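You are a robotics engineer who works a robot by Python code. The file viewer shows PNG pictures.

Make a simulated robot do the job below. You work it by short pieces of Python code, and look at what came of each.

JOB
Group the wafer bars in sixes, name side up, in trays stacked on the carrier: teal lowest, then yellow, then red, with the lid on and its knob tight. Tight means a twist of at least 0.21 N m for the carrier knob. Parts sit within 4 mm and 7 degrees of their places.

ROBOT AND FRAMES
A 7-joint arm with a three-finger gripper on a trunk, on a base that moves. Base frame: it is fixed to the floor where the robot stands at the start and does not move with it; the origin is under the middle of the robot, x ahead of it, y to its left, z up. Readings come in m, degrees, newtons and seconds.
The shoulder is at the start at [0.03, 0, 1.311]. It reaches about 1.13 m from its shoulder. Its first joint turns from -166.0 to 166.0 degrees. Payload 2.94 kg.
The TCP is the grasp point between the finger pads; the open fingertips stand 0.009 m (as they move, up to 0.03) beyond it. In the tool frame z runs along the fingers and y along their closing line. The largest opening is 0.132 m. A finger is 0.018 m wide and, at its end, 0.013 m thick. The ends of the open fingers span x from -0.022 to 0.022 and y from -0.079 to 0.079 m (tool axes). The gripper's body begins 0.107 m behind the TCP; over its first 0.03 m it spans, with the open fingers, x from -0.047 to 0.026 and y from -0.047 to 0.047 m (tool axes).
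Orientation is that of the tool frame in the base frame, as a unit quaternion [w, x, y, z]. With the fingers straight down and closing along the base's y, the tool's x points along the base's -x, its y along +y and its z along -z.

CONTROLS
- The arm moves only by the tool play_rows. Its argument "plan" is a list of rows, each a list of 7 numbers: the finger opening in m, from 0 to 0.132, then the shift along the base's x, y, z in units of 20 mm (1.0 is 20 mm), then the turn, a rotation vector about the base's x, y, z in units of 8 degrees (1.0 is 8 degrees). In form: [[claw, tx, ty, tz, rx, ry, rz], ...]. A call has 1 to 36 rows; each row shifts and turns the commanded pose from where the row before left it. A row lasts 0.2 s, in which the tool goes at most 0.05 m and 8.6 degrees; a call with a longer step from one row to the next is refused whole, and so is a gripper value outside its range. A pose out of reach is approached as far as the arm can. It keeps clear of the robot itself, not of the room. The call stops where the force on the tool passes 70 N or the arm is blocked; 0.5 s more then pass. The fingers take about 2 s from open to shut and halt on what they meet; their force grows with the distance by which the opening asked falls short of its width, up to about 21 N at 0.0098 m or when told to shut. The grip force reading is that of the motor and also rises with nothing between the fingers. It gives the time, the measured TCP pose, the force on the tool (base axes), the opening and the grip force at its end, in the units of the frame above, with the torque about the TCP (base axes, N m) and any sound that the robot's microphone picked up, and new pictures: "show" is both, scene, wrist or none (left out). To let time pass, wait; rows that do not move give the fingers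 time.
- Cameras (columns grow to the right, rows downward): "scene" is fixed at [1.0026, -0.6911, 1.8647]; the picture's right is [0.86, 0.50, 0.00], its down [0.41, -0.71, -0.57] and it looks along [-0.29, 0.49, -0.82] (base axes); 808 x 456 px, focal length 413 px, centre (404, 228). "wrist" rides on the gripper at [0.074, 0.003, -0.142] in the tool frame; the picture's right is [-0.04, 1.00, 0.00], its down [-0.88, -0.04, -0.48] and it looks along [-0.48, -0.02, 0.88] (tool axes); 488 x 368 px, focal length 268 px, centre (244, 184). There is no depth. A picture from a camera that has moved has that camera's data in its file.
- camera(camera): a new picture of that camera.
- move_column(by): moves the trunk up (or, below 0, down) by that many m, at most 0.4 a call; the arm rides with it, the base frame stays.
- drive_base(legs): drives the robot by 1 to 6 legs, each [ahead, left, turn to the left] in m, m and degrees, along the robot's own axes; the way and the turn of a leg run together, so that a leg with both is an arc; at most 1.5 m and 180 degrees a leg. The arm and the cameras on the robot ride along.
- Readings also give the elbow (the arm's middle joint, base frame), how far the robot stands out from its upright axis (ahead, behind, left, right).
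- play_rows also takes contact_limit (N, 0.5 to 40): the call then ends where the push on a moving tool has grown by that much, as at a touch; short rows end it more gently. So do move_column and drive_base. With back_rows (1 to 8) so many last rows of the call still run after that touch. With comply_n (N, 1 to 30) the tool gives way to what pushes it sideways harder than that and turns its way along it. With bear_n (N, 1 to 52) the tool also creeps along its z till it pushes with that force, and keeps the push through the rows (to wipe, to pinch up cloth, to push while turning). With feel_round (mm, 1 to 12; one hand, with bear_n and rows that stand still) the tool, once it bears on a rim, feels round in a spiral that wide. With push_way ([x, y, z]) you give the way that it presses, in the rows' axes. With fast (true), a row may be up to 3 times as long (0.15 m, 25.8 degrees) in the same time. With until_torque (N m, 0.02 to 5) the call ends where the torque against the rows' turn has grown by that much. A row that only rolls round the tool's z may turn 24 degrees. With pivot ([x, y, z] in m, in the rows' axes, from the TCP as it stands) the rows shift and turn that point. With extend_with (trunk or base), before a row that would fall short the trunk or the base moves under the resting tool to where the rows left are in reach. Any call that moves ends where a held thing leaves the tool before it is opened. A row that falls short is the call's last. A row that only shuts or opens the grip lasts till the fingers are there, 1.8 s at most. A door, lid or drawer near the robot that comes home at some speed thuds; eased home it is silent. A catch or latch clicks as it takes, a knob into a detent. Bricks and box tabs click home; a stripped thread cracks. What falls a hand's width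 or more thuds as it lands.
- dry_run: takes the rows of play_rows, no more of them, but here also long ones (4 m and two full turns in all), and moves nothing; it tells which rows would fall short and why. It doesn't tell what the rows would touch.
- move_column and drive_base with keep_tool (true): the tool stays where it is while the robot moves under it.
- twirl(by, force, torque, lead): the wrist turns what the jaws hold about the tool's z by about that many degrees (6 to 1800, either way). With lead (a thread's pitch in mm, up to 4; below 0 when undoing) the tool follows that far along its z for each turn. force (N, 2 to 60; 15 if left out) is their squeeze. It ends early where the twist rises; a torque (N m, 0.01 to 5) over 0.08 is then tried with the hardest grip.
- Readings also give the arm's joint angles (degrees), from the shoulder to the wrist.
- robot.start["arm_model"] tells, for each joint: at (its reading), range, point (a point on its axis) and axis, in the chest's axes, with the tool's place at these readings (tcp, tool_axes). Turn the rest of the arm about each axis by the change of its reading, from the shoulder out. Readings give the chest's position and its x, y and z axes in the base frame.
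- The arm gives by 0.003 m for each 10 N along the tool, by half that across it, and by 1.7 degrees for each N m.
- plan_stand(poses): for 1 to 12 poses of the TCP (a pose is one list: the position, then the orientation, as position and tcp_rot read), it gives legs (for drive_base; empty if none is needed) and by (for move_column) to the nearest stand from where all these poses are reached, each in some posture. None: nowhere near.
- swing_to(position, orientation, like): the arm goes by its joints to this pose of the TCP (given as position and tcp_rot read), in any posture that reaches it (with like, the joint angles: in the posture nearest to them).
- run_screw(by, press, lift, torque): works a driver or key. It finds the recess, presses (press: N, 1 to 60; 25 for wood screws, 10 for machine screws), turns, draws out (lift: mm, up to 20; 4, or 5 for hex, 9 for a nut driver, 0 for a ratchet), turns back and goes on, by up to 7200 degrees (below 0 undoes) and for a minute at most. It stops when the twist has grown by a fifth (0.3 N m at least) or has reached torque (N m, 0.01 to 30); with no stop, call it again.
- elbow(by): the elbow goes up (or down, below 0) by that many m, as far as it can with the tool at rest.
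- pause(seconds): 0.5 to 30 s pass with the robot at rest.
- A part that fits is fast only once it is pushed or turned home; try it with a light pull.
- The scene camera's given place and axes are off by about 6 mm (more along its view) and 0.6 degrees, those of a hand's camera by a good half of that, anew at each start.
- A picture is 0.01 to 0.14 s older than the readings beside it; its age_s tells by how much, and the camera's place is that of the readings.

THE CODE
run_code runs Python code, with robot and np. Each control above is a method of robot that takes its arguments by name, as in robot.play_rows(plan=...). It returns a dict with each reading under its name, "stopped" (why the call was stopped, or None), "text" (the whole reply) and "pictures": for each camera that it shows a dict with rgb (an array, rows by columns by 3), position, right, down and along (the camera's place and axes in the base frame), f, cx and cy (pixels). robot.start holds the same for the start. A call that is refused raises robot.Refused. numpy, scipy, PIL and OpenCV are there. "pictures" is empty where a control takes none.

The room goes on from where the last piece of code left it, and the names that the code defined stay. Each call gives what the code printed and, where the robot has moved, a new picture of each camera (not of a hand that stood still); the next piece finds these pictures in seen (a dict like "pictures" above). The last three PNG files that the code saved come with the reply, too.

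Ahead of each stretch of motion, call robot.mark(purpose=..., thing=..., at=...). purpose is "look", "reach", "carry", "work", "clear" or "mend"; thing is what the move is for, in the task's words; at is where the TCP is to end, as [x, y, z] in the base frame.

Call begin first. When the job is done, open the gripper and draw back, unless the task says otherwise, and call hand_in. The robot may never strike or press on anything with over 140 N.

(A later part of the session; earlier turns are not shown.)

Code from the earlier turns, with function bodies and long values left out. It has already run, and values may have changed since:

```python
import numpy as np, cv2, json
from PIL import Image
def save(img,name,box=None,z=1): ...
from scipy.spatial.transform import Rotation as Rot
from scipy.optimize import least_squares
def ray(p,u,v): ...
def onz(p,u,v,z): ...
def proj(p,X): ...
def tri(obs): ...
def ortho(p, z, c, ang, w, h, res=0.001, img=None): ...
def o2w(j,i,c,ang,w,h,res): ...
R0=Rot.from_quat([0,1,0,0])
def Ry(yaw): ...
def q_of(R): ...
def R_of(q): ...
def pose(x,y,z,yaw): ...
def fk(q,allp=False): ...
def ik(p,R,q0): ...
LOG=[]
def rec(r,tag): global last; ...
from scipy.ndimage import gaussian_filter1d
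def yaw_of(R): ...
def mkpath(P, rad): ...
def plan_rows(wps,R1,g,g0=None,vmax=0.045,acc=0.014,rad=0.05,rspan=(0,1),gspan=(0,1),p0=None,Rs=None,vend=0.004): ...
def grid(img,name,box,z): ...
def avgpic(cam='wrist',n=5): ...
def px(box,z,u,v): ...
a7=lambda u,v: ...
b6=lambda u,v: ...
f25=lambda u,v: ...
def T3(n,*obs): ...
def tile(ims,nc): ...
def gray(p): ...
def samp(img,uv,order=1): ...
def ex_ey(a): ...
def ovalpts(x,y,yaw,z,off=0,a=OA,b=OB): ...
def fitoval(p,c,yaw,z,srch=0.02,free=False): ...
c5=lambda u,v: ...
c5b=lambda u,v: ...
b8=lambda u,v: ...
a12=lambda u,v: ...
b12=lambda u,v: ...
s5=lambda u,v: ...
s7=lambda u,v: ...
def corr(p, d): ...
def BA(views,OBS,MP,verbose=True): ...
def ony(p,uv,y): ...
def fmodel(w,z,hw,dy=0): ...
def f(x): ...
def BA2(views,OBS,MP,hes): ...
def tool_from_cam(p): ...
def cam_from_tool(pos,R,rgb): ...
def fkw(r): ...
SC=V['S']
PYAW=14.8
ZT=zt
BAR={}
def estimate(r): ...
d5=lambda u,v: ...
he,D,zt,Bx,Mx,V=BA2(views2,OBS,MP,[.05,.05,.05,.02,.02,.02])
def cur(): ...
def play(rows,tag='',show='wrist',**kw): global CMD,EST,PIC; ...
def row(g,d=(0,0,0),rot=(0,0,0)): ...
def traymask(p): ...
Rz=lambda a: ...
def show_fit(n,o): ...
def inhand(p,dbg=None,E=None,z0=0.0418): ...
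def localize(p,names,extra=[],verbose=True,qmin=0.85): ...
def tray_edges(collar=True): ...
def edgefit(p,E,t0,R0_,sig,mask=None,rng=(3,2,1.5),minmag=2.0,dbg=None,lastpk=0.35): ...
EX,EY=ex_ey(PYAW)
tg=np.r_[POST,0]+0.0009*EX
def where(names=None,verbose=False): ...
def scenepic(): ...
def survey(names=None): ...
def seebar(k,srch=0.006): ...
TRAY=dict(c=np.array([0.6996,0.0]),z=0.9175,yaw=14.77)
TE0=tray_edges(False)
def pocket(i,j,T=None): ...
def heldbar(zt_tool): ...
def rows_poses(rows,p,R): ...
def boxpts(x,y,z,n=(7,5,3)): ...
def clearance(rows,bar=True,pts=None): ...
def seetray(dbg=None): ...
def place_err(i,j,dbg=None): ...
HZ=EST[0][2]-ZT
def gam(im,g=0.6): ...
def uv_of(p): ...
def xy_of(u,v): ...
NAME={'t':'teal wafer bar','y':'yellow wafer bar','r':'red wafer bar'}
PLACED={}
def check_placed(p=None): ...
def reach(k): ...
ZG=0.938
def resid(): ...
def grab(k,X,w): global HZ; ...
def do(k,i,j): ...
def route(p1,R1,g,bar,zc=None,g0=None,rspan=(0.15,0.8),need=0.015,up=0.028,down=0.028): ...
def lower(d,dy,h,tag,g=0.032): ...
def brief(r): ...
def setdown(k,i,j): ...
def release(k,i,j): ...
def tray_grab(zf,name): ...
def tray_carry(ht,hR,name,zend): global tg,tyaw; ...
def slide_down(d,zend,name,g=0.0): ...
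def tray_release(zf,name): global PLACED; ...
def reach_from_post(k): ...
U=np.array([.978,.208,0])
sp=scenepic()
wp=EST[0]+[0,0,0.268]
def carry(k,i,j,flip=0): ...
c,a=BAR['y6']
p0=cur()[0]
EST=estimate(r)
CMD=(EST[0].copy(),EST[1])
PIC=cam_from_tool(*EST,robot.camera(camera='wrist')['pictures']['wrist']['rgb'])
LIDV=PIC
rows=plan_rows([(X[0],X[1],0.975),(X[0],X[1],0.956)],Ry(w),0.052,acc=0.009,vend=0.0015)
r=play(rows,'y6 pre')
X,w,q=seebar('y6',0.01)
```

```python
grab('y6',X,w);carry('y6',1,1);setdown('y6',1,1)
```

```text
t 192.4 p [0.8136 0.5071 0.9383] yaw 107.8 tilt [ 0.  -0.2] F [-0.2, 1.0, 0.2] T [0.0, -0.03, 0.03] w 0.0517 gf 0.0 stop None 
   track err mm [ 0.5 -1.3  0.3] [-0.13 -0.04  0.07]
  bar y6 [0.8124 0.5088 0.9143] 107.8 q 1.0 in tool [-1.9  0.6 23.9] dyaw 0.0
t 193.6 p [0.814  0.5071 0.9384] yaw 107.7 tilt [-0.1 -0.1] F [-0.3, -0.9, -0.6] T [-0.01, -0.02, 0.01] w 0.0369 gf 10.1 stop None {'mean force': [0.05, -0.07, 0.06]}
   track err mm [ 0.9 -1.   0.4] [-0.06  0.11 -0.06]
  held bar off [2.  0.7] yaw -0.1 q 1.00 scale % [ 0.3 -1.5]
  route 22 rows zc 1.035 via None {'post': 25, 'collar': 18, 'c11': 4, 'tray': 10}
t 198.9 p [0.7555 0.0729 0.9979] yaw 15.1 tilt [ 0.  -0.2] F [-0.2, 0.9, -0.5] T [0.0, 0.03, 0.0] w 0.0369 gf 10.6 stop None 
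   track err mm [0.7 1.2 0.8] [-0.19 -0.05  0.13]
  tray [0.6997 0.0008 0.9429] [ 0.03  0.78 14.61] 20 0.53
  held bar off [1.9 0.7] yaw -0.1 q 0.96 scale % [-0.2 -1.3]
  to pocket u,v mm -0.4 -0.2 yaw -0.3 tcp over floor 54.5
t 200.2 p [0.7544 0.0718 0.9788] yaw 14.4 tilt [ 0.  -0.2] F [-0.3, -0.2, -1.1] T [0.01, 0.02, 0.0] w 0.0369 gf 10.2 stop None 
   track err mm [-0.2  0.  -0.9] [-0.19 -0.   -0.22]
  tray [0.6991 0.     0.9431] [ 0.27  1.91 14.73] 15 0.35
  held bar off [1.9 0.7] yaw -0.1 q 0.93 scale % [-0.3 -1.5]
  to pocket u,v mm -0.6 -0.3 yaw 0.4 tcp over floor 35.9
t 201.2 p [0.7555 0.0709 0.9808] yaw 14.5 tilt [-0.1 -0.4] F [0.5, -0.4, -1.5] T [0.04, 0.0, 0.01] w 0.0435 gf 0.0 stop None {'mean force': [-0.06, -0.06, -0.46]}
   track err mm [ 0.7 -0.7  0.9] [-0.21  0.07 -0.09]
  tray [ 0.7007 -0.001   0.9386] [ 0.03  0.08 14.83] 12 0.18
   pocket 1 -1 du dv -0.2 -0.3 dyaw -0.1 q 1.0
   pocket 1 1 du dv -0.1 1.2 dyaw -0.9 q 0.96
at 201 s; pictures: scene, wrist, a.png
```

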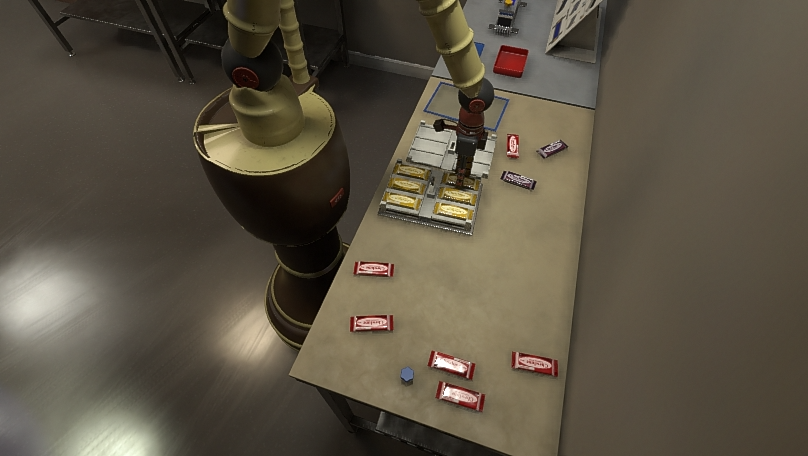

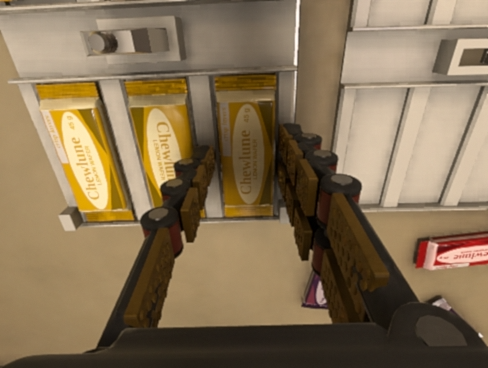

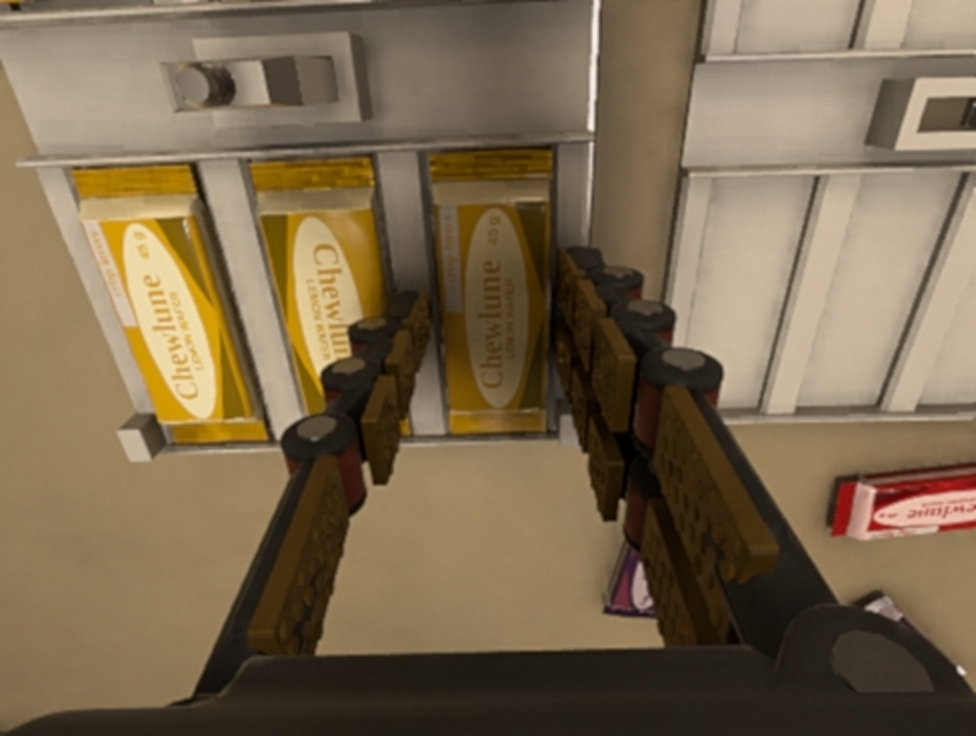

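```python
def edgefit(p,E,t0,R0_,sig,mask=None,rng=(3,2,1.5),minmag=2.0,dbg=None,lastpk=0.35,img=None):
    g=gray(p) if img is None else img;x=np.zeros(6);sig=np.array(sig,float)
    def tf(x,P): return t0+x[:3]*1e-3+(Rot.from_rotvec(np.radians(x[3:]))*R0_).apply(P)
    H,W=g.shape
    for rg in rng:
        M=[]
        for i,(a,b,n) in enumerate(E):
            P=a+(b-a)*np.linspace(0,1,14)[:,None]
            uv=proj(p,tf(x,P))
            if uv.min()<4 or uv[:,0].max()>W-4 or uv[:,1].max()>H-4: continue
            t=uv[-1]-uv[0];t/=np.linalg.norm(t);nn=np.array([-t[1],t[0]])
            if nn@(proj(p,tf(x,P[0]+n*1e-3))-uv[0])<0: nn=-nn
            o=np.arange(-rg-1,rg+1.01,0.1)
            Q=uv[:,None]+o[None,:,None]*nn
            ok=np.ones(len(P),bool) if mask is None else samp(mask,Q).min(1)>0.5
            if ok.sum()<7: continue
            pr=samp(g,Q[ok]).mean(0);d=gaussian_filter1d(pr,5,order=1,mode='nearest')*10
            pk=[j for j in range(10,len(d)-10) if d[j]>=d[j-1] and d[j]>d[j+1] and d[j]>=max(minmag,lastpk*d[10:-10].max())]
            if not pk: continue
            j=pk[-1]
            M.append((P[ok].mean(0),uv[ok].mean(0)+o[j]*nn,nn,min(1,d[j]/8),i))
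        Pm=np.array([m[0] for m in M]);U=np.array([m[1] for m in M]);N=np.array([m[2] for m in M]);Wt=np.array([m[3] for m in M])
        def f(x):
            e=((proj(p,tf(x,Pm))-U)*N).sum(1)*Wt/0.3
            return np.r_[np.sign(e)*np.sqrt(2*(np.sqrt(1+e*e)-1)),x/sig]
        r=least_squares(f,x);x=r.x
    res=((proj(p,tf(x,Pm))-U)*N).sum(1)
    if dbg:
        z=2.5;im=cv2.resize(p['rgb'],None,fx=z,fy=z,interpolation=cv2.INTER_CUBIC);used={m[4] for m in M}
        for i,(a,b,n) in enumerate(E):
            uv=(proj(p,tf(x,np.array([a,b])))*z-.5)*16
            cv2.line(im,tuple(uv[0].astype(int).tolist()),tuple(uv[1].astype(int).tolist()),(0,255,0) if i in used else (255,0,0),1,cv2.LINE_AA,4)
        Image.fromarray(im).save(dbg)
    return t0+x[:3]*1e-3,Rot.from_rotvec(np.radians(x[3:]))*R0_,len(M),float(np.sqrt(np.mean(res**2))),[(m[4],round(float(e),2)) for m,e in zip(M,res)]
Y6V=PIC
T=seetray();print(fitoval(PIC,pocket(1,1,T),T['yaw'],T['z']+0.0125,0.004,True))
ht,hR=tray_grab(0.906,'third tray')
for l in LOG[-3:]:
    p_=l['cam'];o_=edgefit(p_,TE0,np.r_[TRAY['c'],TRAY['z']],Rz(TRAY['yaw']),[2,2,.7,.15,.15,1],traymask(p_));show_fit('t2',o_)
    P=pocket(1,1);X,w,q,_=fitoval(p_,P,PYAW,TRAY['z']+0.0125,0.004);print(round((X-P)@EX*1e3,1),round((X-P)@EY*1e3,1),round(w-PYAW,1),round(q,2))
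save(LOG[-3]['cam']['rgb'],'a.png',(0,0,200,330),4)
def scene_check():
    sp=scenepic();save(sp['rgb'],'b.png',(360,140,510,250),7)
    for ij in PLACED:
        P=pocket(*ij);X,w,q,_=fitoval(sp,P,PYAW,TRAY['z']+0.0125,0.004);print(ij,round((X-P)@EX*1e3,1),round((X-P)@EY*1e3,1),round(w-PYAW,1),round(q,2))
scene_check()
```

```text
tray [ 0.7006 -0.001   0.9388] [ 0.03  0.09 14.86] 12 0.2
(array([0.75676637, 0.07275558, 0.95127015]), np.float64(13.921121284957188), np.float64(0.9722222222222222), array([ 0.12521994, -0.2069835 ]))
  route 12 rows zc 1.035 via None {'stack': 8, 'c11': 18, 'tray': 0}
t 204.1 p [0.6629 0.2143 0.9652] yaw 13.9 tilt [-0.1 -0. ] F [0.4, 0.2, -0.3] T [-0.01, -0.01, 0.04] w 0.0556 gf 0.0 stop None 
   track err mm [ 0.7 -0.2  0.5] [-0.01  0.09  0.24]
tray [0.6613 0.2146 0.9065] [-0.1   0.18 13.66] 46 0.27
t 205.2 p [0.6606 0.2151 0.9486] yaw 13.3 tilt [-0.1 -0.1] F [-0.2, -0.3, 0.1] T [0.0, 0.0, -0.02] w 0.0556 gf 0.0 stop None 
   track err mm [-1.  -0.1  0.9] [-0.11  0.09 -0.08]
held [0.6609 0.2149 0.9056] [-0.17  0.16 13.64] 45 0.22
[-0.00049464  0.00020495  0.04303963]
Traceback (most recent call last):
  File "code48", line 38, in <module>
    ht,hR=tray_grab(0.906,'third tray')
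          ~~~~~~~~~^^^^^^^^^^^^^^^^^^^^
  File "code39", line 11, in tray_grab
    assert abs(ht[0])<0.003 and abs(ht[1])<0.003 and ht[2]<0.043
           ^^^^^^^^^^^^^^^^^^^^^^^^^^^^^^^^^^^^^^^^^^^^^^^^^^^^^
AssertionError
at 205 s; pictures: scene, wrist, a.png
```

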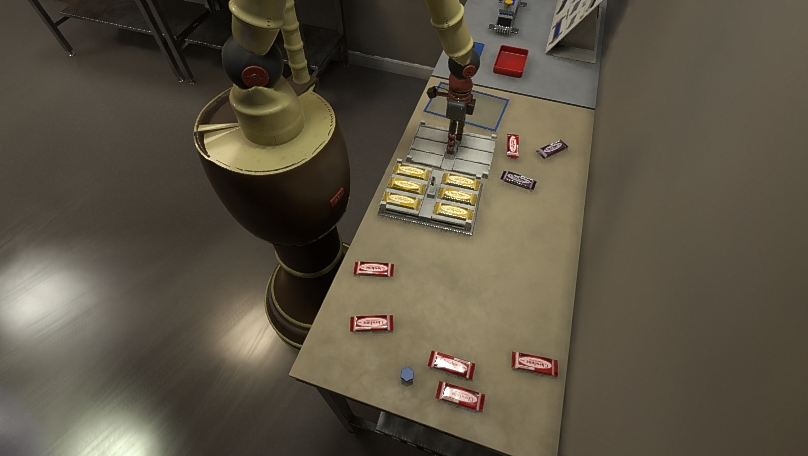

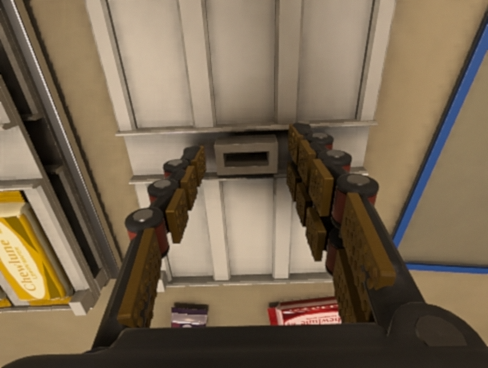

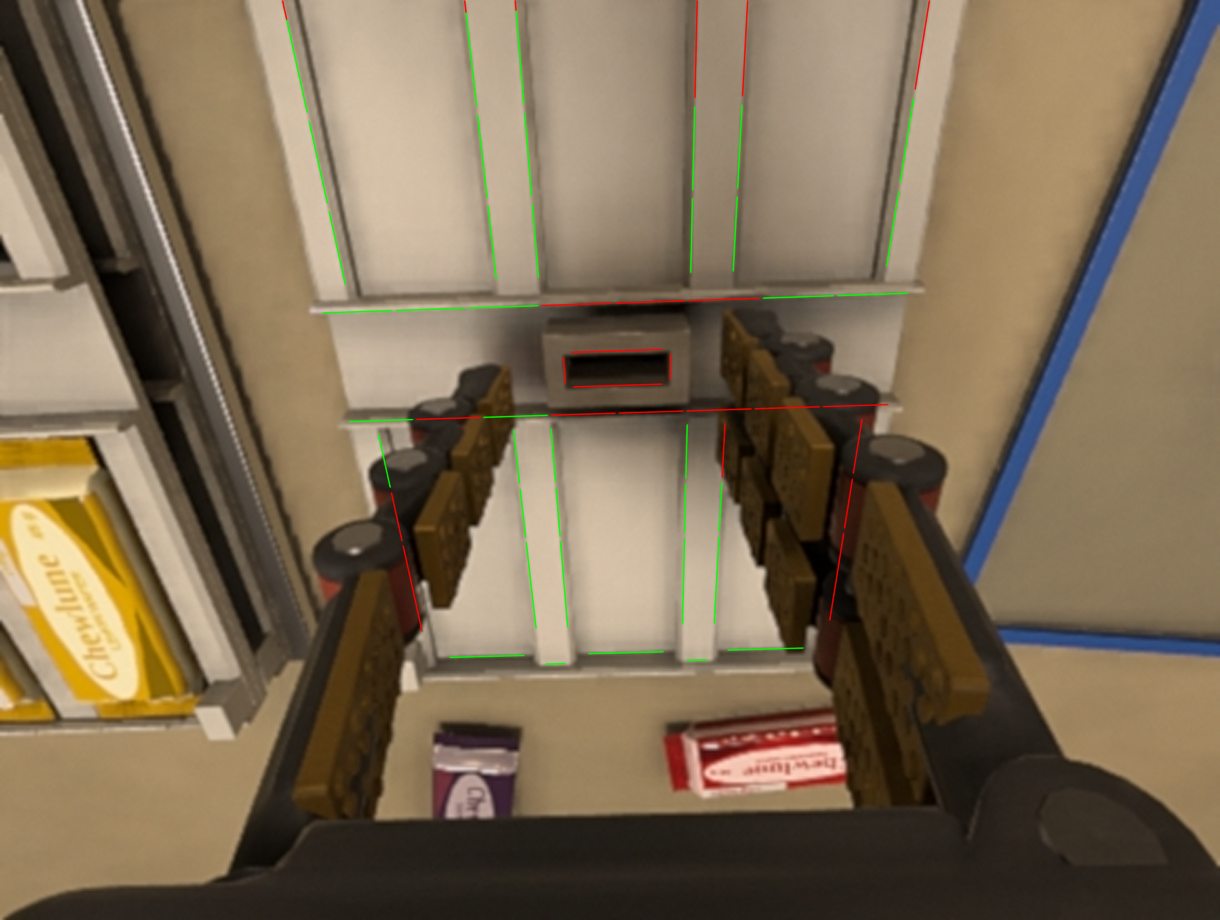

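```python
def scene_check():
    sp=scenepic();save(sp['rgb'],'b.png',(360,140,510,250),7)
    for ij in PLACED:
        P=pocket(*ij);X,w,q,_=fitoval(sp,P,PYAW,TRAY['z']+0.0125,0.004);print(ij,round((X-P)@EX*1e3,1),round((X-P)@EY*1e3,1),round(w-PYAW,1),round(q,2))
for p_ in [Y6V]+[l['cam'] for l in LOG[-2:]]:
    o_=edgefit(p_,TE0,np.r_[TRAY['c'],TRAY['z']],Rz(TRAY['yaw']),[2,2,.7,.15,.15,.3],traymask(p_));show_fit('t2',o_)
    T=dict(c=o_[0][:2],z=o_[0][2],yaw=o_[1].as_euler('xyz',degrees=True)[2])
    P=pocket(1,1,T);X,w,q,sc=fitoval(p_,P,PYAW,T['z']+0.0125,0.004,True);print(round((X-P)@EX*1e3,1),round((X-P)@EY*1e3,1),round(w-T['yaw'],1),round(q,2),sc*[2,5],'cam',(p_['position']-P)@EY,(p_['position']-P)[2])
t4v=[l['cam'] for l in LOG if l['tag']=='second tray grip'][0]
Image.fromarray(np.hstack([ortho(LOG[-2]['cam'],TRAY['z']+0.005,pocket(1,1),PYAW,0.08,0.13,0.000125),ortho(t4v,0.9174+0.005,pocket(1,1),PYAW,0.08,0.13,0.000125)])).save('a.png')
scene_check()
```

```text
t2 [ 0.7006 -0.001   0.9388] [ 0.03  0.09 14.85] 12 0.2
-0.2 1.2 -0.9 0.97 [ 0.3187145 -1.0596015] cam 0.002273109235156476 0.18269777585089764
t2 [ 0.6995 -0.      0.9396] [-0.    0.   14.75] 1 0.01
0.5 -0.3 -0.9 1.0 [ 1.60799772 -0.33186898] cam 0.16315440970227715 0.16580887647102538
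t2 [ 0.6987 -0.0003  0.9394] [-0.    0.02 14.76] 1 0.03
1.7 0.7 -1.8 0.82 [-1.48821832 -0.12648952] cam 0.1649800848193888 0.1501241836791417
(-1, 1) -1.3 -0.8 -0.7 0.99
(-1, 0) -0.8 -2.3 0.1 1.0
(-1, -1) -1.4 -1.1 0.0 0.99
(1, 0) 0.2 -1.2 -0.4 0.97
(1, -1) 0.8 -0.2 0.0 1.0
(1, 1) -0.2 0.4 -0.8 0.97
at 205 s; pictures: a.png, b.png
```

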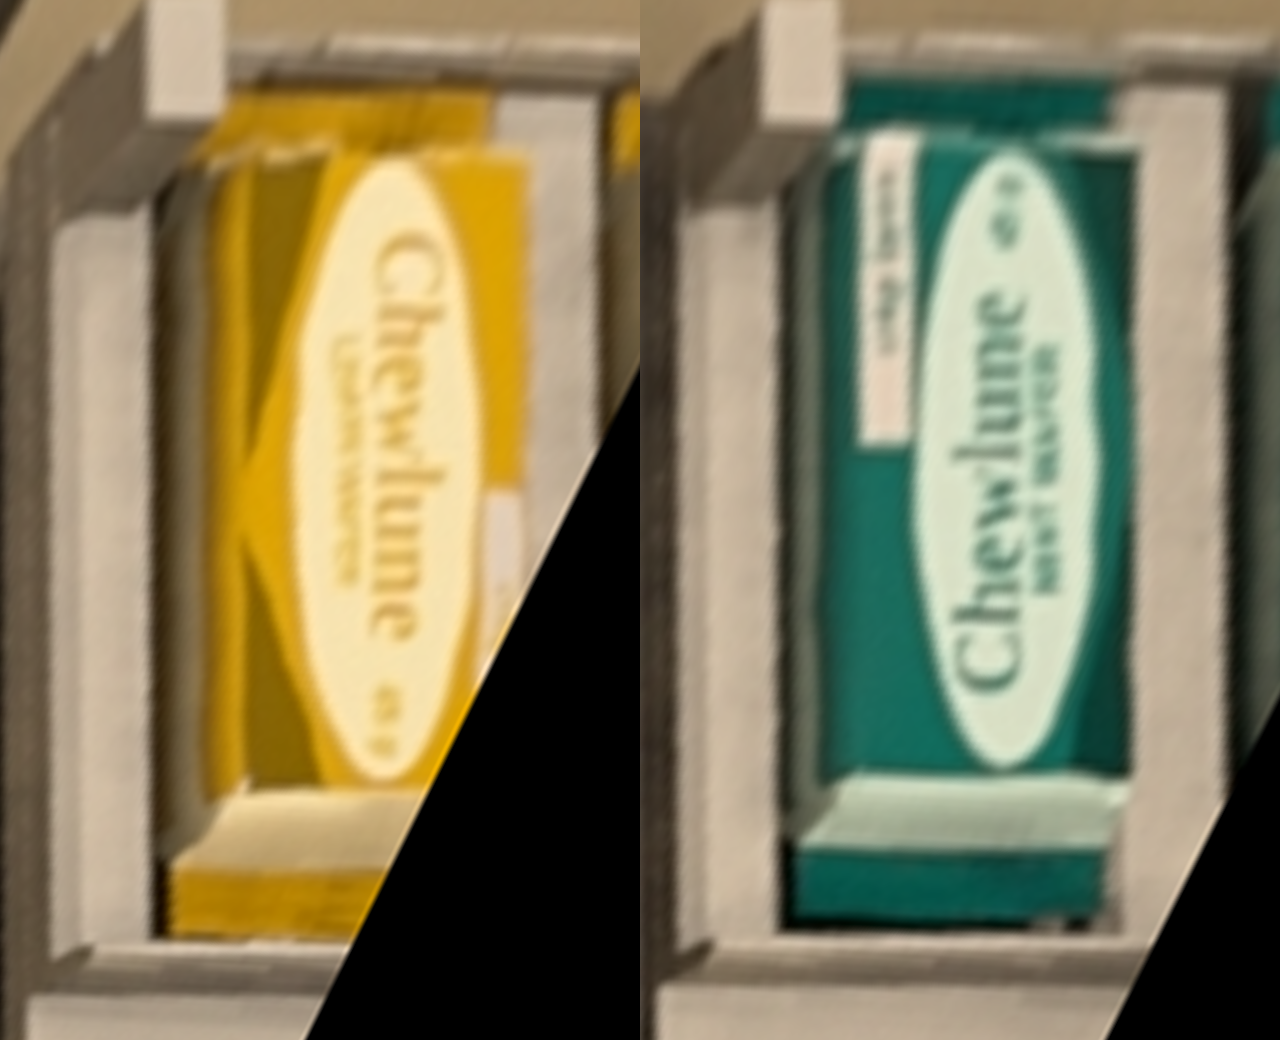

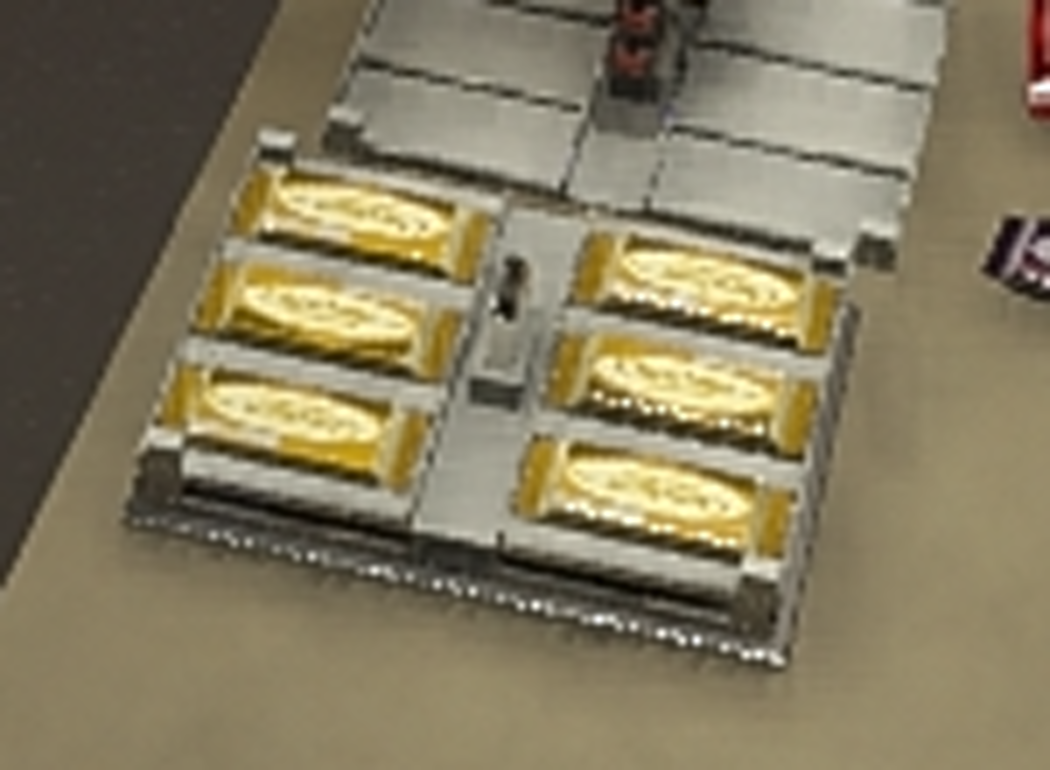

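```python
r=play([row(0.056,(0.0002,0,-0.0018),(0,0,0.3)),row(0.0),row(0.0)],'third tray grip');assert 0.039<r['grip_width']<0.044
ht,hR=inhand(PIC);print(ht.round(4),(R0*hR).as_euler('xyz',degrees=True).round(2))
assert ht[2]<0.0425
tp,tR,e=tray_carry(ht,hR,'third tray',1.002)
print('cmd err',(CMD[0]-tg)@EX,(CMD[0]-tg)@EY,'est err',(EST[0]-tg)@EX,(EST[0]-tg)@EY)
save(PIC['rgb'],'a.png',None,2)
```

```text
t 206.7 p [0.6618 0.2157 0.947 ] yaw 13.8 tilt [ 0.  -0.1] F [0.1, 0.2, 2.1] T [-0.02, 0.06, 0.02] w 0.0423 gf 20.9 stop None {'mean force': [0.25, -0.03, 0.33]}
   track err mm [0.2 0.8 0.7] [-0.08 -0.06  0.03]
held [0.6606 0.2152 0.906 ] [-0.27  0.19 13.67] 42 0.34
[0.0011 0.0001 0.041 ] [-0.15  0.17 -0.13]
t 210.0 p [0.6993 0.0008 1.0552] yaw 14.9 tilt [0.2 0. ] F [-0.5, 0.7, -3.4] T [-0.02, 0.0, 0.0] w 0.0423 gf 21.2 stop None 
   track err mm [-1.1  0.3 -0.6] [ 0.02 -0.18 -0.06]
held [0.6985 0.0001 1.0145] [ 0.06 -0.01 14.74] 42 0.36
[0.0011 0.     0.0409] [ 0.09  0.16 -0.13]
   r6 [-0.3  1.2] -0.1 1.0
  loc shift [ 0.3 -0.4 -0.2] [-0.34  0.06  0.24 -0.   -0.06  0.01]
  at [ 0.6998 -0.0001  1.0552] yaw 14.83 err uv [-0.9  0. ]
cmd err -0.0003032397014448119 0.0001627638635673119 est err -0.001010799004816111 0.0005425462118910593
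at 210 s; pictures: scene, wrist, a.png
```

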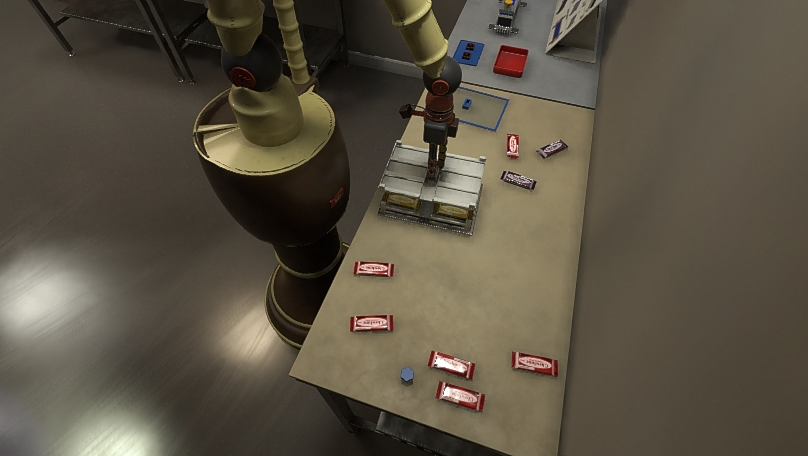

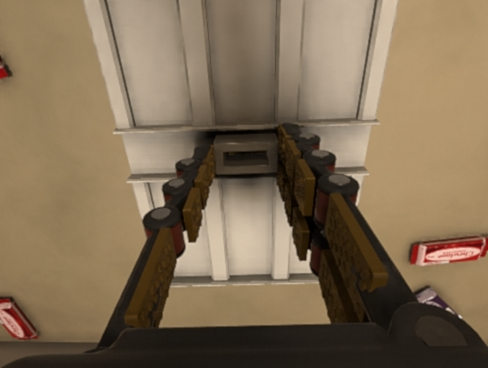

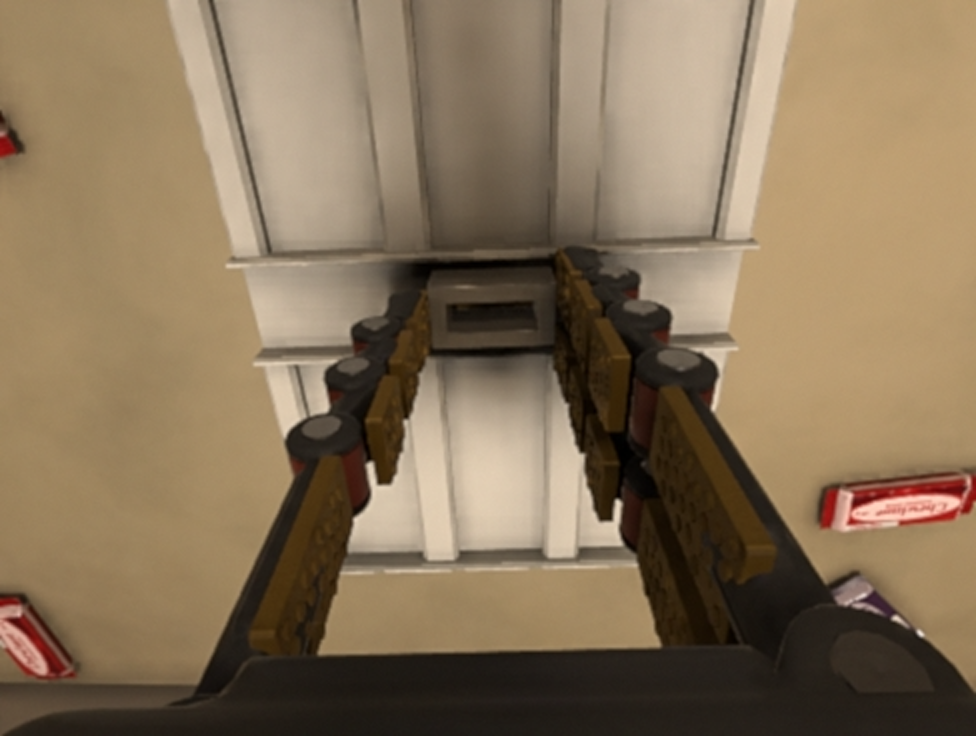

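```python
r=slide_down(0.0004*EX-0.0002*EY,1.002,'third tray');where()
save(PIC['rgb'],'a.png',(110,100,380,260),4)
```

```text
t 214.1 p [0.6998 0.0007 1.0024] yaw 14.8 tilt [0.2 0. ] F [-1.0, -1.1, -1.1] T [0.2, 0.08, 0.0] w 0.0423 gf 20.6 stop stopped in row 18: the force on the tool changed by as much as was ask 
  at [0.7    0.0005 1.0022] yaw 14.81 err uv [-0.5  0.6]
at 214 s; pictures: scene, wrist, a.png
```

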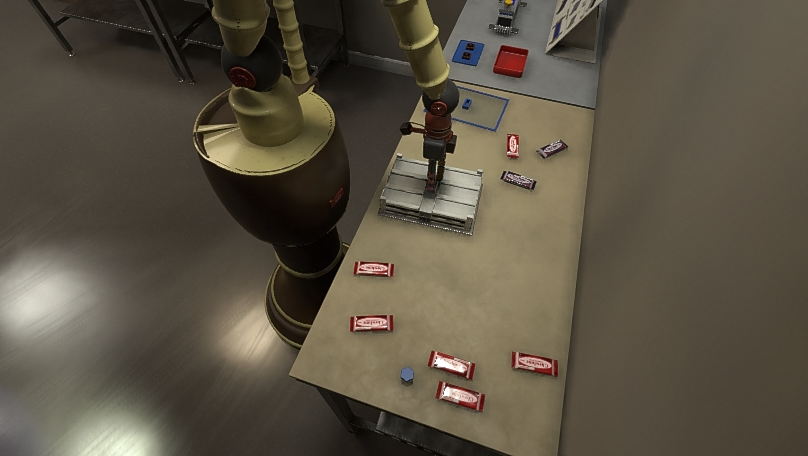

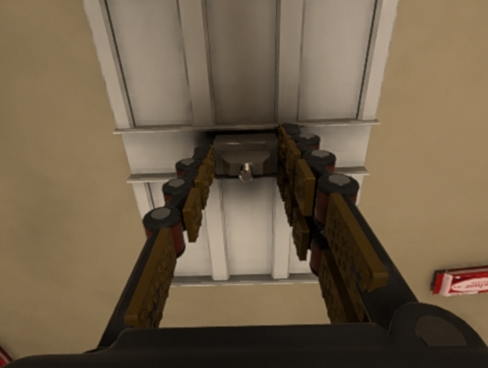

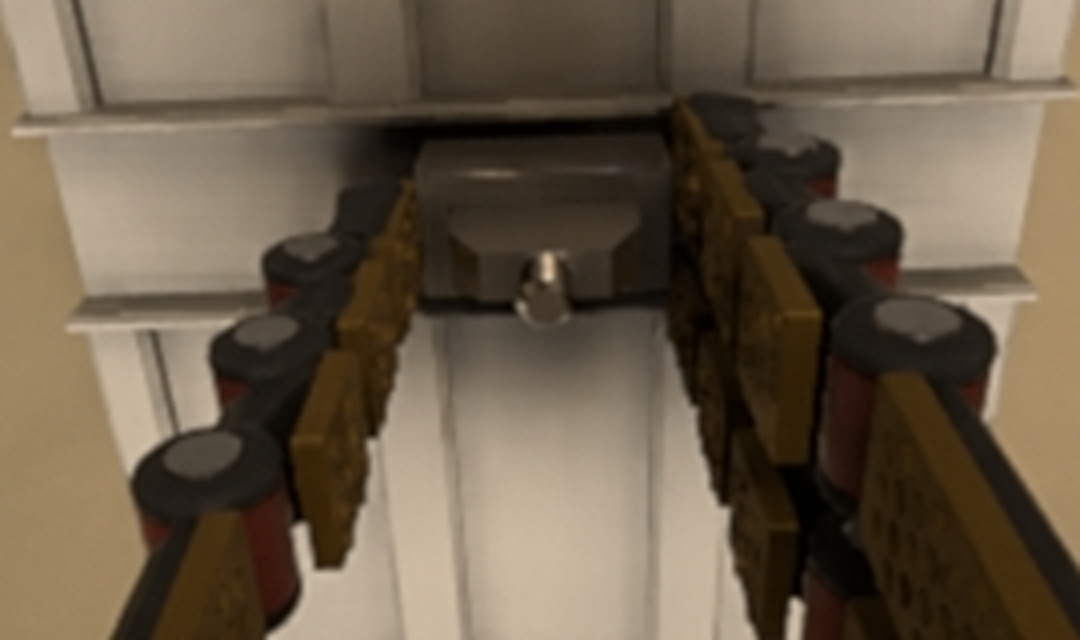

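```python
tray_release(0.9614,'third tray');STACKTOP=0.9
survey()
def reach_from_post(k):
    c,a=BAR[k];p0=cur()[0]
    robot.mark(purpose='reach',thing=NAME[k[0]],at=[c[0],c[1],ZG])
    rows=plan_rows([(p0[0],p0[1],1.075),(c[0],c[1],1.05),(c[0],c[1],0.956)],Ry(a),0.054,rad=[(0.035,0.06),(0.09,0.07)],rspan=(0.3,0.85),acc=0.009,vend=0.0015)
    print(clearance(rows,False))
    r=play(rows,k+' pre');return seebar(k)
X,w,q=reach_from_post('r1');assert q>0.8
grab('r1',X,w);carry('r1',-1,1);setdown('r1',-1,1)
do('r2',-1,0)
```

```text
t 215.1 p [0.7    0.0003 1.0021] yaw 14.8 tilt [0.1 0. ] F [0.2, 0.1, -0.1] T [-0.01, 0.01, 0.03] w 0.0536 gf 0.0 stop None {'mean force': [-0.22, -0.08, -0.32]}
   track err mm [ 0.2 -0.4 -0.3] [-0.01  0.09  0.01]
tray [0.6991 0.0006 0.9613] [-0.14  0.19 14.68] 43 0.27
p1 [-0.  -0.3] 0.9 0.86 | r1 [-0.7 -0.1] 0.0 0.97 | r2 [0.4 0.1] 0.4 0.94 | r3 [ 0.  -0.6] 1.6 0.96 | r4 [-0.3 -0.2] -0.8 0.92 | r5 [-0.1 -0.2] 0.2 0.99 | r6 [-0.2  0.2] 0.6 1.0 | 
{'post': 0, 'collar': 0, 'stack': 112, 'c-1-1': 63, 'c-11': 93, 'c1-1': 94, 'c11': 93, 'tray': 0}
t 219.0 p [ 0.6779 -0.2807  0.9547] yaw 25.9 tilt [0.  0.4] F [0.1, -0.1, 0.9] T [-0.01, -0.04, -0.02] w 0.0536 gf 0.0 stop None 
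   track err mm [ 0.8 -0.5 -1.5] [0.35 0.02 0.01]
  bar r1 [ 0.6773 -0.2799  0.9143] 25.9 q 0.93 in tool [ 0.4  1.1 40.2] dyaw -0.0
t 220.4 p [ 0.678  -0.2801  0.938 ] yaw 25.9 tilt [-0.1  0.3] F [-0.3, 0.7, 0.4] T [-0.02, -0.03, 0.0] w 0.0536 gf 0.0 stop None 
   track err mm [ 0.9  0.  -0.5] [0.26 0.09 0.07]
  bar r1 [ 0.6775 -0.2794  0.9143] 25.9 q 0.94 in tool [ 0.4  0.4 23.5] dyaw -0.0
t 221.5 p [ 0.6777 -0.2798  0.9385] yaw 25.9 tilt [-0.1  0.3] F [0.1, 0.3, 0.3] T [0.0, 0.01, -0.01] w 0.0367 gf 10.2 stop None {'mean force': [0.01, 0.04, 0.18]}
   track err mm [0.4 0.3 0.1] [0.19 0.09 0.05]
  held bar off [0.  0.8] yaw -0.2 q 0.96 scale % [-0.1 -0.7]
  route 16 rows zc 1.056 via None {'post': 20, 'collar': 20, 'c-11': 4, 'tray': 10}
t 225.7 p [0.6151 0.0366 1.0207] yaw 14.9 tilt [-0.1 -0.2] F [-1.2, -0.4, -0.4] T [0.0, 0.0, 0.01] w 0.0367 gf 10.0 stop None 
   track err mm [0.5 2.3 2.5] [-0.21  0.06  0.06]
  tray [0.699  0.0006 0.9623] [-0.08  0.11 14.57] 50 0.21
  held bar off [0.  0.8] yaw -0.2 q 0.96 scale % [ 0.1 -0.9]
  to pocket u,v mm -1.5 -1.0 yaw -0.2 tcp over floor 58.5
t 227.1 p [0.6147 0.0346 1.0007] yaw 14.9 tilt [-0.2 -0.4] F [0.2, 0.2, -1.4] T [-0.02, 0.02, 0.03] w 0.0367 gf 10.4 stop None 
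   track err mm [ 0.2 -0.6  1.1] [-0.25  0.17  0.28]
  tray [ 0.6994 -0.0001  0.9621] [-0.02 -0.01 14.68] 47 0.16
  held bar off [0.1 0.8] yaw -0.3 q 0.96 scale % [ 0.1 -0.9]
  to pocket u,v mm 0.4 0.2 yaw -0.1 tcp over floor 37.9
t 228.1 p [0.6143 0.0345 1.0008] yaw 14.8 tilt [ 0.1 -0.2] F [0.0, -0.6, -0.5] T [-0.03, 0.0, -0.03] w 0.0437 gf 0.1 stop None {'mean force': [-0.04, -0.13, -0.33]}
   track err mm [ 0.2 -0.2  1. ] [-0.04 -0.21  0.  ]
  tray [0.6998 0.0004 0.9624] [-0.   -0.08 14.79] 48 0.16
   pocket -1 1 du dv -0.6 0.2 dyaw -0.4 q 0.96
  route 19 rows zc 1.056 via None {'c-11': 15, 'tray': 0}
t 232.9 p [ 0.752  -0.4088  0.9562] yaw 31.2 tilt [ 0.  -0.1] F [-0.2, -1.4, 0.4] T [0.01, 0.0, 0.0] w 0.0516 gf 0.0 stop None 
   track err mm [ 0.8 -0.3  0.3] [-0.11 -0.07 -0.12]
  bar r2 [ 0.7532 -0.4081  0.9143] 31.9 q 1.0 in tool [-1.   0.4 42. ] dyaw 0.7
t 234.2 p [ 0.7522 -0.4086  0.9389] yaw 31.7 tilt [0. 0.] F [0.1, -0.1, 0.5] T [0.02, -0.02, 0.01] w 0.0516 gf 0.1 stop None 
   track err mm [-0.8 -1.   0.8] [-0.    0.07 -0.28]
  bar r2 [ 0.753  -0.4079  0.9143] 31.9 q 0.99 in tool [-1.3  0.6 24.5] dyaw 0.2
t 235.4 p [ 0.7524 -0.4088  0.9379] yaw 31.7 tilt [-0.1  0.1] F [-0.9, 0.6, -0.5] T [0.01, 0.02, -0.04] w 0.0371 gf 10.0 stop None {'mean force': [0.1, -0.26, 0.15]}
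   track err mm [-0.2 -0.4 -0.1] [ 0.07  0.08 -0.17]
  held bar off [0.3 0.8] yaw -0.1 q 0.97 scale % [-0.7 -0.8]
  route 18 rows zc 1.056 via None {'post': 17, 'collar': 11, 'tray': 3}
t 240.0 p [ 0.6276 -0.0197  1.0112] yaw 14.7 tilt [-0.   0.2] F [-0.1, 0.6, -0.6] T [0.01, -0.03, 0.02] w 0.0371 gf 10.4 stop None 
   track err mm [-1.2 -0.1 -0.5] [ 0.2  -0.03 -0.14]
  tray [ 0.6996 -0.0006  0.9619] [-0.06  0.18 14.68] 37 0.27
  held bar off [0.1 0.8] yaw -0.2 q 0.94 scale % [-0.2 -1. ]
  to pocket u,v mm 1.0 -0.8 yaw 0.2 tcp over floor 49.0
t 241.0 p [ 0.6261 -0.0185  0.9989] yaw 15.3 tilt [-0.   0.1] F [-0.4, 0.0, -0.6] T [0.03, -0.04, -0.01] w 0.0371 gf 10.4 stop None 
   track err mm [-2.6  0.9 -0.3] [0.04 0.06 0.25]
  tray [0.6979 0.0005 0.9617] [ 0.01  0.01 14.69] 31 0.2
  held bar off [0.1 0.8] yaw -0.2 q 0.94 scale % [-0.2 -1.1]
  to pocket u,v mm 0.7 0.0 yaw -0.3 tcp over floor 37.1
t 242.0 p [ 0.6264 -0.0188  0.9989] yaw 15.3 tilt [0. 0.] F [-1.0, -0.1, 0.2] T [-0.03, 0.05, -0.01] w 0.0433 gf 0.2 stop None {'mean force': [0.0, 0.11, -0.39]}
   track err mm [-1.5  0.3 -0.2] [-0.05  0.06  0.17]
  tray [0.6978 0.0004 0.9617] [-0.01 -0.01 14.71] 32 0.18
   pocket -1 0 du dv 0.3 0.5 dyaw 0.1 q 0.92
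at 242 s; pictures: scene, wrist, a.png
```

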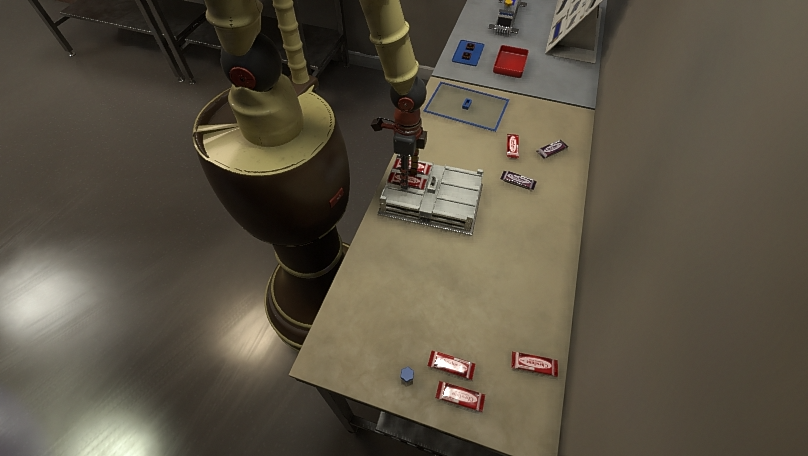

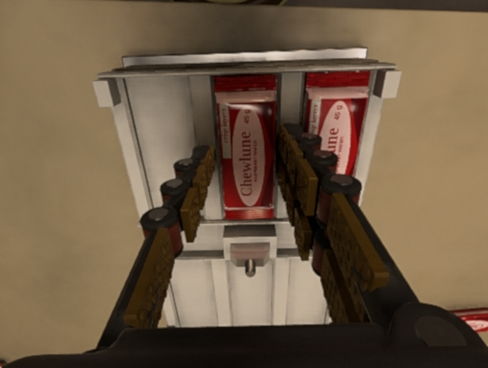

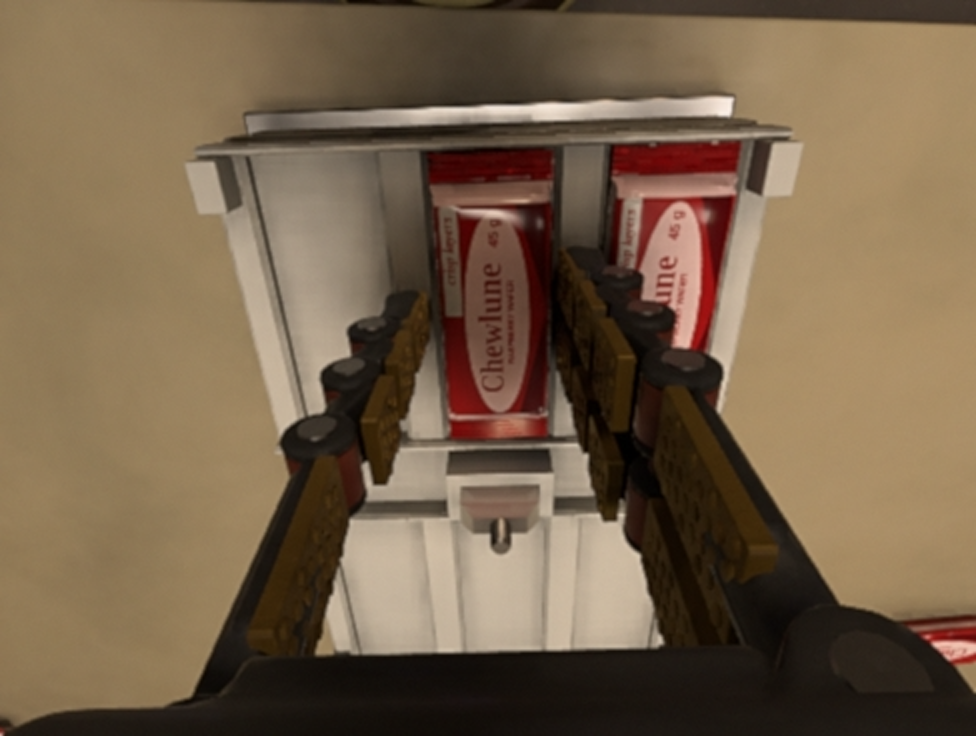

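```python
TRAY['z']=0.9617
def reach(k,g=0.052):
    c,a=BAR[k]
    robot.mark(purpose='reach',thing=NAME[k[0]],at=[c[0],c[1],ZG])
    r=play(route(np.r_[c,0.956],Ry(a),g,False,g0=0.044,need=0.02),k+' pre')
    return seebar(k)
def grab(k,X,w,g=0.052):
    global HZ
    d=np.r_[X[:2],ZG]-EST[0]+resid();dz=d[2];d[2]=0;dy=w-yaw_of(EST[1]);dy=(dy+90)%180-90
    assert np.linalg.norm(d)<0.006 and abs(dy)<5
    r=play([row(g,d*.7+[0,0,dz*0.2],(0,0,dy)),row(g,d*.3+[0,0,dz*0.3]),row(g,(0,0,dz*0.3)),row(g,(0,0,dz*0.2))],k+' down',contact_limit=4)
    X,w,q=seebar(k)
    assert not r['stopped'] and q>0.8 and np.linalg.norm(X[:2]-EST[0][:2])<0.004
    r=play([row(0.032),row(0.032)],k+' grip')
    assert 0.034<r['grip_width']<0.039 and r['grip_force']>5
    HZ=0.5*(EST[0][2]+CMD[0][2])-ZT
def do(k,i,j,g=0.052):
    X,w,q=reach(k,g);assert q>0.8
    grab(k,X,w,g);carry(k,i,j);setdown(k,i,j)
do('r3',-1,-1,0.044)
do('r4',1,0)
```

```text
route 20 rows zc 1.057 via None {'post': 27, 'tray': 0}
t 247.0 p [ 0.9646 -0.4036  0.9559] yaw 11.7 tilt [ 0.1 -0.1] F [0.7, 0.1, 0.4] T [0.03, -0.02, 0.01] w 0.0433 gf 0.2 stop None 
   track err mm [ 1.2  0.1 -0.4] [-0.04 -0.1  -0.02]
  bar r3 [ 0.9648 -0.4021  0.9143] 12.5 q 1.0 in tool [-0.3  1.6 41.3] dyaw 0.8
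t 248.3 p [ 0.9668 -0.4019  0.9376] yaw 12.6 tilt [0.1 0. ] F [-0.1, 0.6, 0.0] T [0.02, 0.0, 0.0] w 0.0433 gf 0.0 stop None 
   track err mm [ 2.2  0.3 -0.6] [ 0.03 -0.01  0.11]
  bar r3 [ 0.9648 -0.4019  0.9143] 12.4 q 0.97 in tool [ 1.9  0.3 23.2] dyaw -0.2
t 249.2 p [ 0.9673 -0.4022  0.9377] yaw 12.6 tilt [-0.   0.1] F [0.0, 1.0, 0.9] T [0.02, 0.01, 0.02] w 0.0367 gf 10.6 stop None {'mean force': [0.18, -0.19, 0.12]}
   track err mm [ 2.  -0.2 -0.4] [0.13 0.05 0.08]
  held bar off [-2.3 -0.7] yaw -0.2 q 0.99 scale % [-0.1 -1.7]
  route 19 rows zc 1.057 via None {'post': 25, 'collar': 18, 'c-1-1': 4, 'tray': 10}
t 254.0 p [ 0.6458 -0.0715  1.0194] yaw 14.8 tilt [0.1 0. ] F [-0.2, 0.1, -0.8] T [-0.01, -0.01, -0.02] w 0.0367 gf 10.4 stop None 
   track err mm [0.9 0.3 0.3] [ 0.1  -0.02 -0.14]
  tray [ 0.6994 -0.0004  0.9617] [ 0.02  0.29 14.69] 27 0.23
  held bar off [-2.4 -0.7] yaw -0.2 q 0.97 scale % [ 0.  -1.7]
  to pocket u,v mm -1.3 -0.5 yaw 0.2 tcp over floor 57.2
t 255.4 p [ 0.645  -0.0729  0.9993] yaw 14.8 tilt [0.1 0. ] F [-0.4, 0.2, -0.6] T [0.02, -0.01, 0.0] w 0.0367 gf 10.4 stop None 
   track err mm [ 0.1 -1.2  0.5] [-0.02 -0.06 -0.17]
  tray [ 0.699  -0.001   0.9623] [-0.05  0.03 14.85] 24 0.2
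  held bar off [-2.4 -0.7] yaw -0.2 q 0.97 scale % [ 0.  -1.9]
  to pocket u,v mm 0.0 0.5 yaw 0.2 tcp over floor 37.1
t 256.4 p [ 0.645  -0.0732  0.9995] yaw 15.3 tilt [0. 0.] F [0.2, 0.2, 0.7] T [0.01, 0.0, -0.04] w 0.0438 gf 0.1 stop None {'mean force': [0.17, -0.09, 0.02]}
   track err mm [ 0.5 -1.   0.5] [-0.02  0.02  0.3 ]
  tray [ 0.6994 -0.001   0.9622] [-0.07  0.03 14.75] 24 0.18
   pocket -1 1 du dv -0.2 0.7 dyaw -0.3 q 1.0
   pocket -1 -1 du dv 0.2 -1.3 dyaw 0.2 q 0.94
  route 20 rows zc 1.057 via None {'c-1-1': 17, 'tray': 0}
t 261.4 p [ 1.0089 -0.4537  0.9552] yaw 13.1 tilt [ 0.1 -0.2] F [-0.1, 1.0, 0.3] T [-0.04, 0.0, 0.0] w 0.0518 gf 0.1 stop None 
   track err mm [-1.5 -0.8 -0.4] [-0.22 -0.11 -0.03]
  bar r4 [ 1.0102 -0.4525  0.9143] 13.3 q 0.92 in tool [-1.5  0.9 41.3] dyaw 0.2
t 262.6 p [ 1.0104 -0.4516  0.9403] yaw 13.1 tilt [ 0.  -0.2] F [0.2, 0.3, -0.1] T [0.04, 0.0, 0.01] w 0.0518 gf 0.0 stop None 
   track err mm [0.2 0.7 1.5] [-0.1  -0.   -0.18]
  bar r4 [ 1.0109 -0.4514  0.9143] 13.5 q 0.97 in tool [-0.3  0.3 25.3] dyaw 0.3
t 263.7 p [ 1.0102 -0.4518  0.9394] yaw 13.1 tilt [ 0.  -0.1] F [-0.7, -0.1, 0.2] T [0.01, -0.05, -0.01] w 0.037 gf 10.9 stop None {'mean force': [0.06, -0.21, -0.01]}
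   track err mm [ 0.1 -0.2  0.6] [-0.04  0.02 -0.14]
  held bar off [0.4 0.8] yaw -0.3 q 0.99 scale % [-0.  -0.8]
  route 20 rows zc 1.057 via None {'post': 15, 'collar': 9, 'tray': 3}
t 268.7 p [0.7691 0.0196 1.0122] yaw 15.2 tilt [ 0.  -0.1] F [-0.8, 0.5, -0.8] T [0.03, -0.01, -0.01] w 0.037 gf 10.2 stop None 
   track err mm [-0.8  1.9  0.9] [-0.08 -0.09  0.15]
  tray [0.7001 0.0014 0.9616] [-0.03  0.08 14.66] 18 0.53
  held bar off [0.1 0.8] yaw -0.4 q 0.92 scale % [ 0.8 -1.4]
  to pocket u,v mm 1.3 -0.8 yaw -0.1 tcp over floor 51.0
t 270.0 p [0.7719 0.018  0.9995] yaw 15.2 tilt [ 0.  -0.2] F [-0.3, -0.6, -0.6] T [-0.01, -0.03, 0.01] w 0.037 gf 10.3 stop None 
   track err mm [ 1.  -0.9  0.8] [-0.16 -0.01  0.23]
  tray [0.7008 0.0001 0.9619] [-0.02  0.08 14.75] 17 0.28
  held bar off [0.1 0.8] yaw -0.4 q 0.90 scale % [ 0.8 -1.6]
  to pocket u,v mm -0.4 0.3 yaw -0.1 tcp over floor 37.5
t 270.9 p [0.7723 0.0181 0.9996] yaw 15.2 tilt [ 0.  -0.2] F [0.2, 0.4, 1.0] T [0.0, 0.0, 0.02] w 0.0437 gf 0.1 stop None {'mean force': [0.01, 0.08, -0.27]}
   track err mm [ 0.9 -0.   0.6] [-0.16  0.01  0.14]
  tray [0.701  0.0001 0.9617] [-0.03  0.13 14.73] 18 0.24
   pocket 1 0 du dv 0.5 0.4 dyaw 0.1 q 0.9
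at 271 s; pictures: scene, wrist, a.png
```

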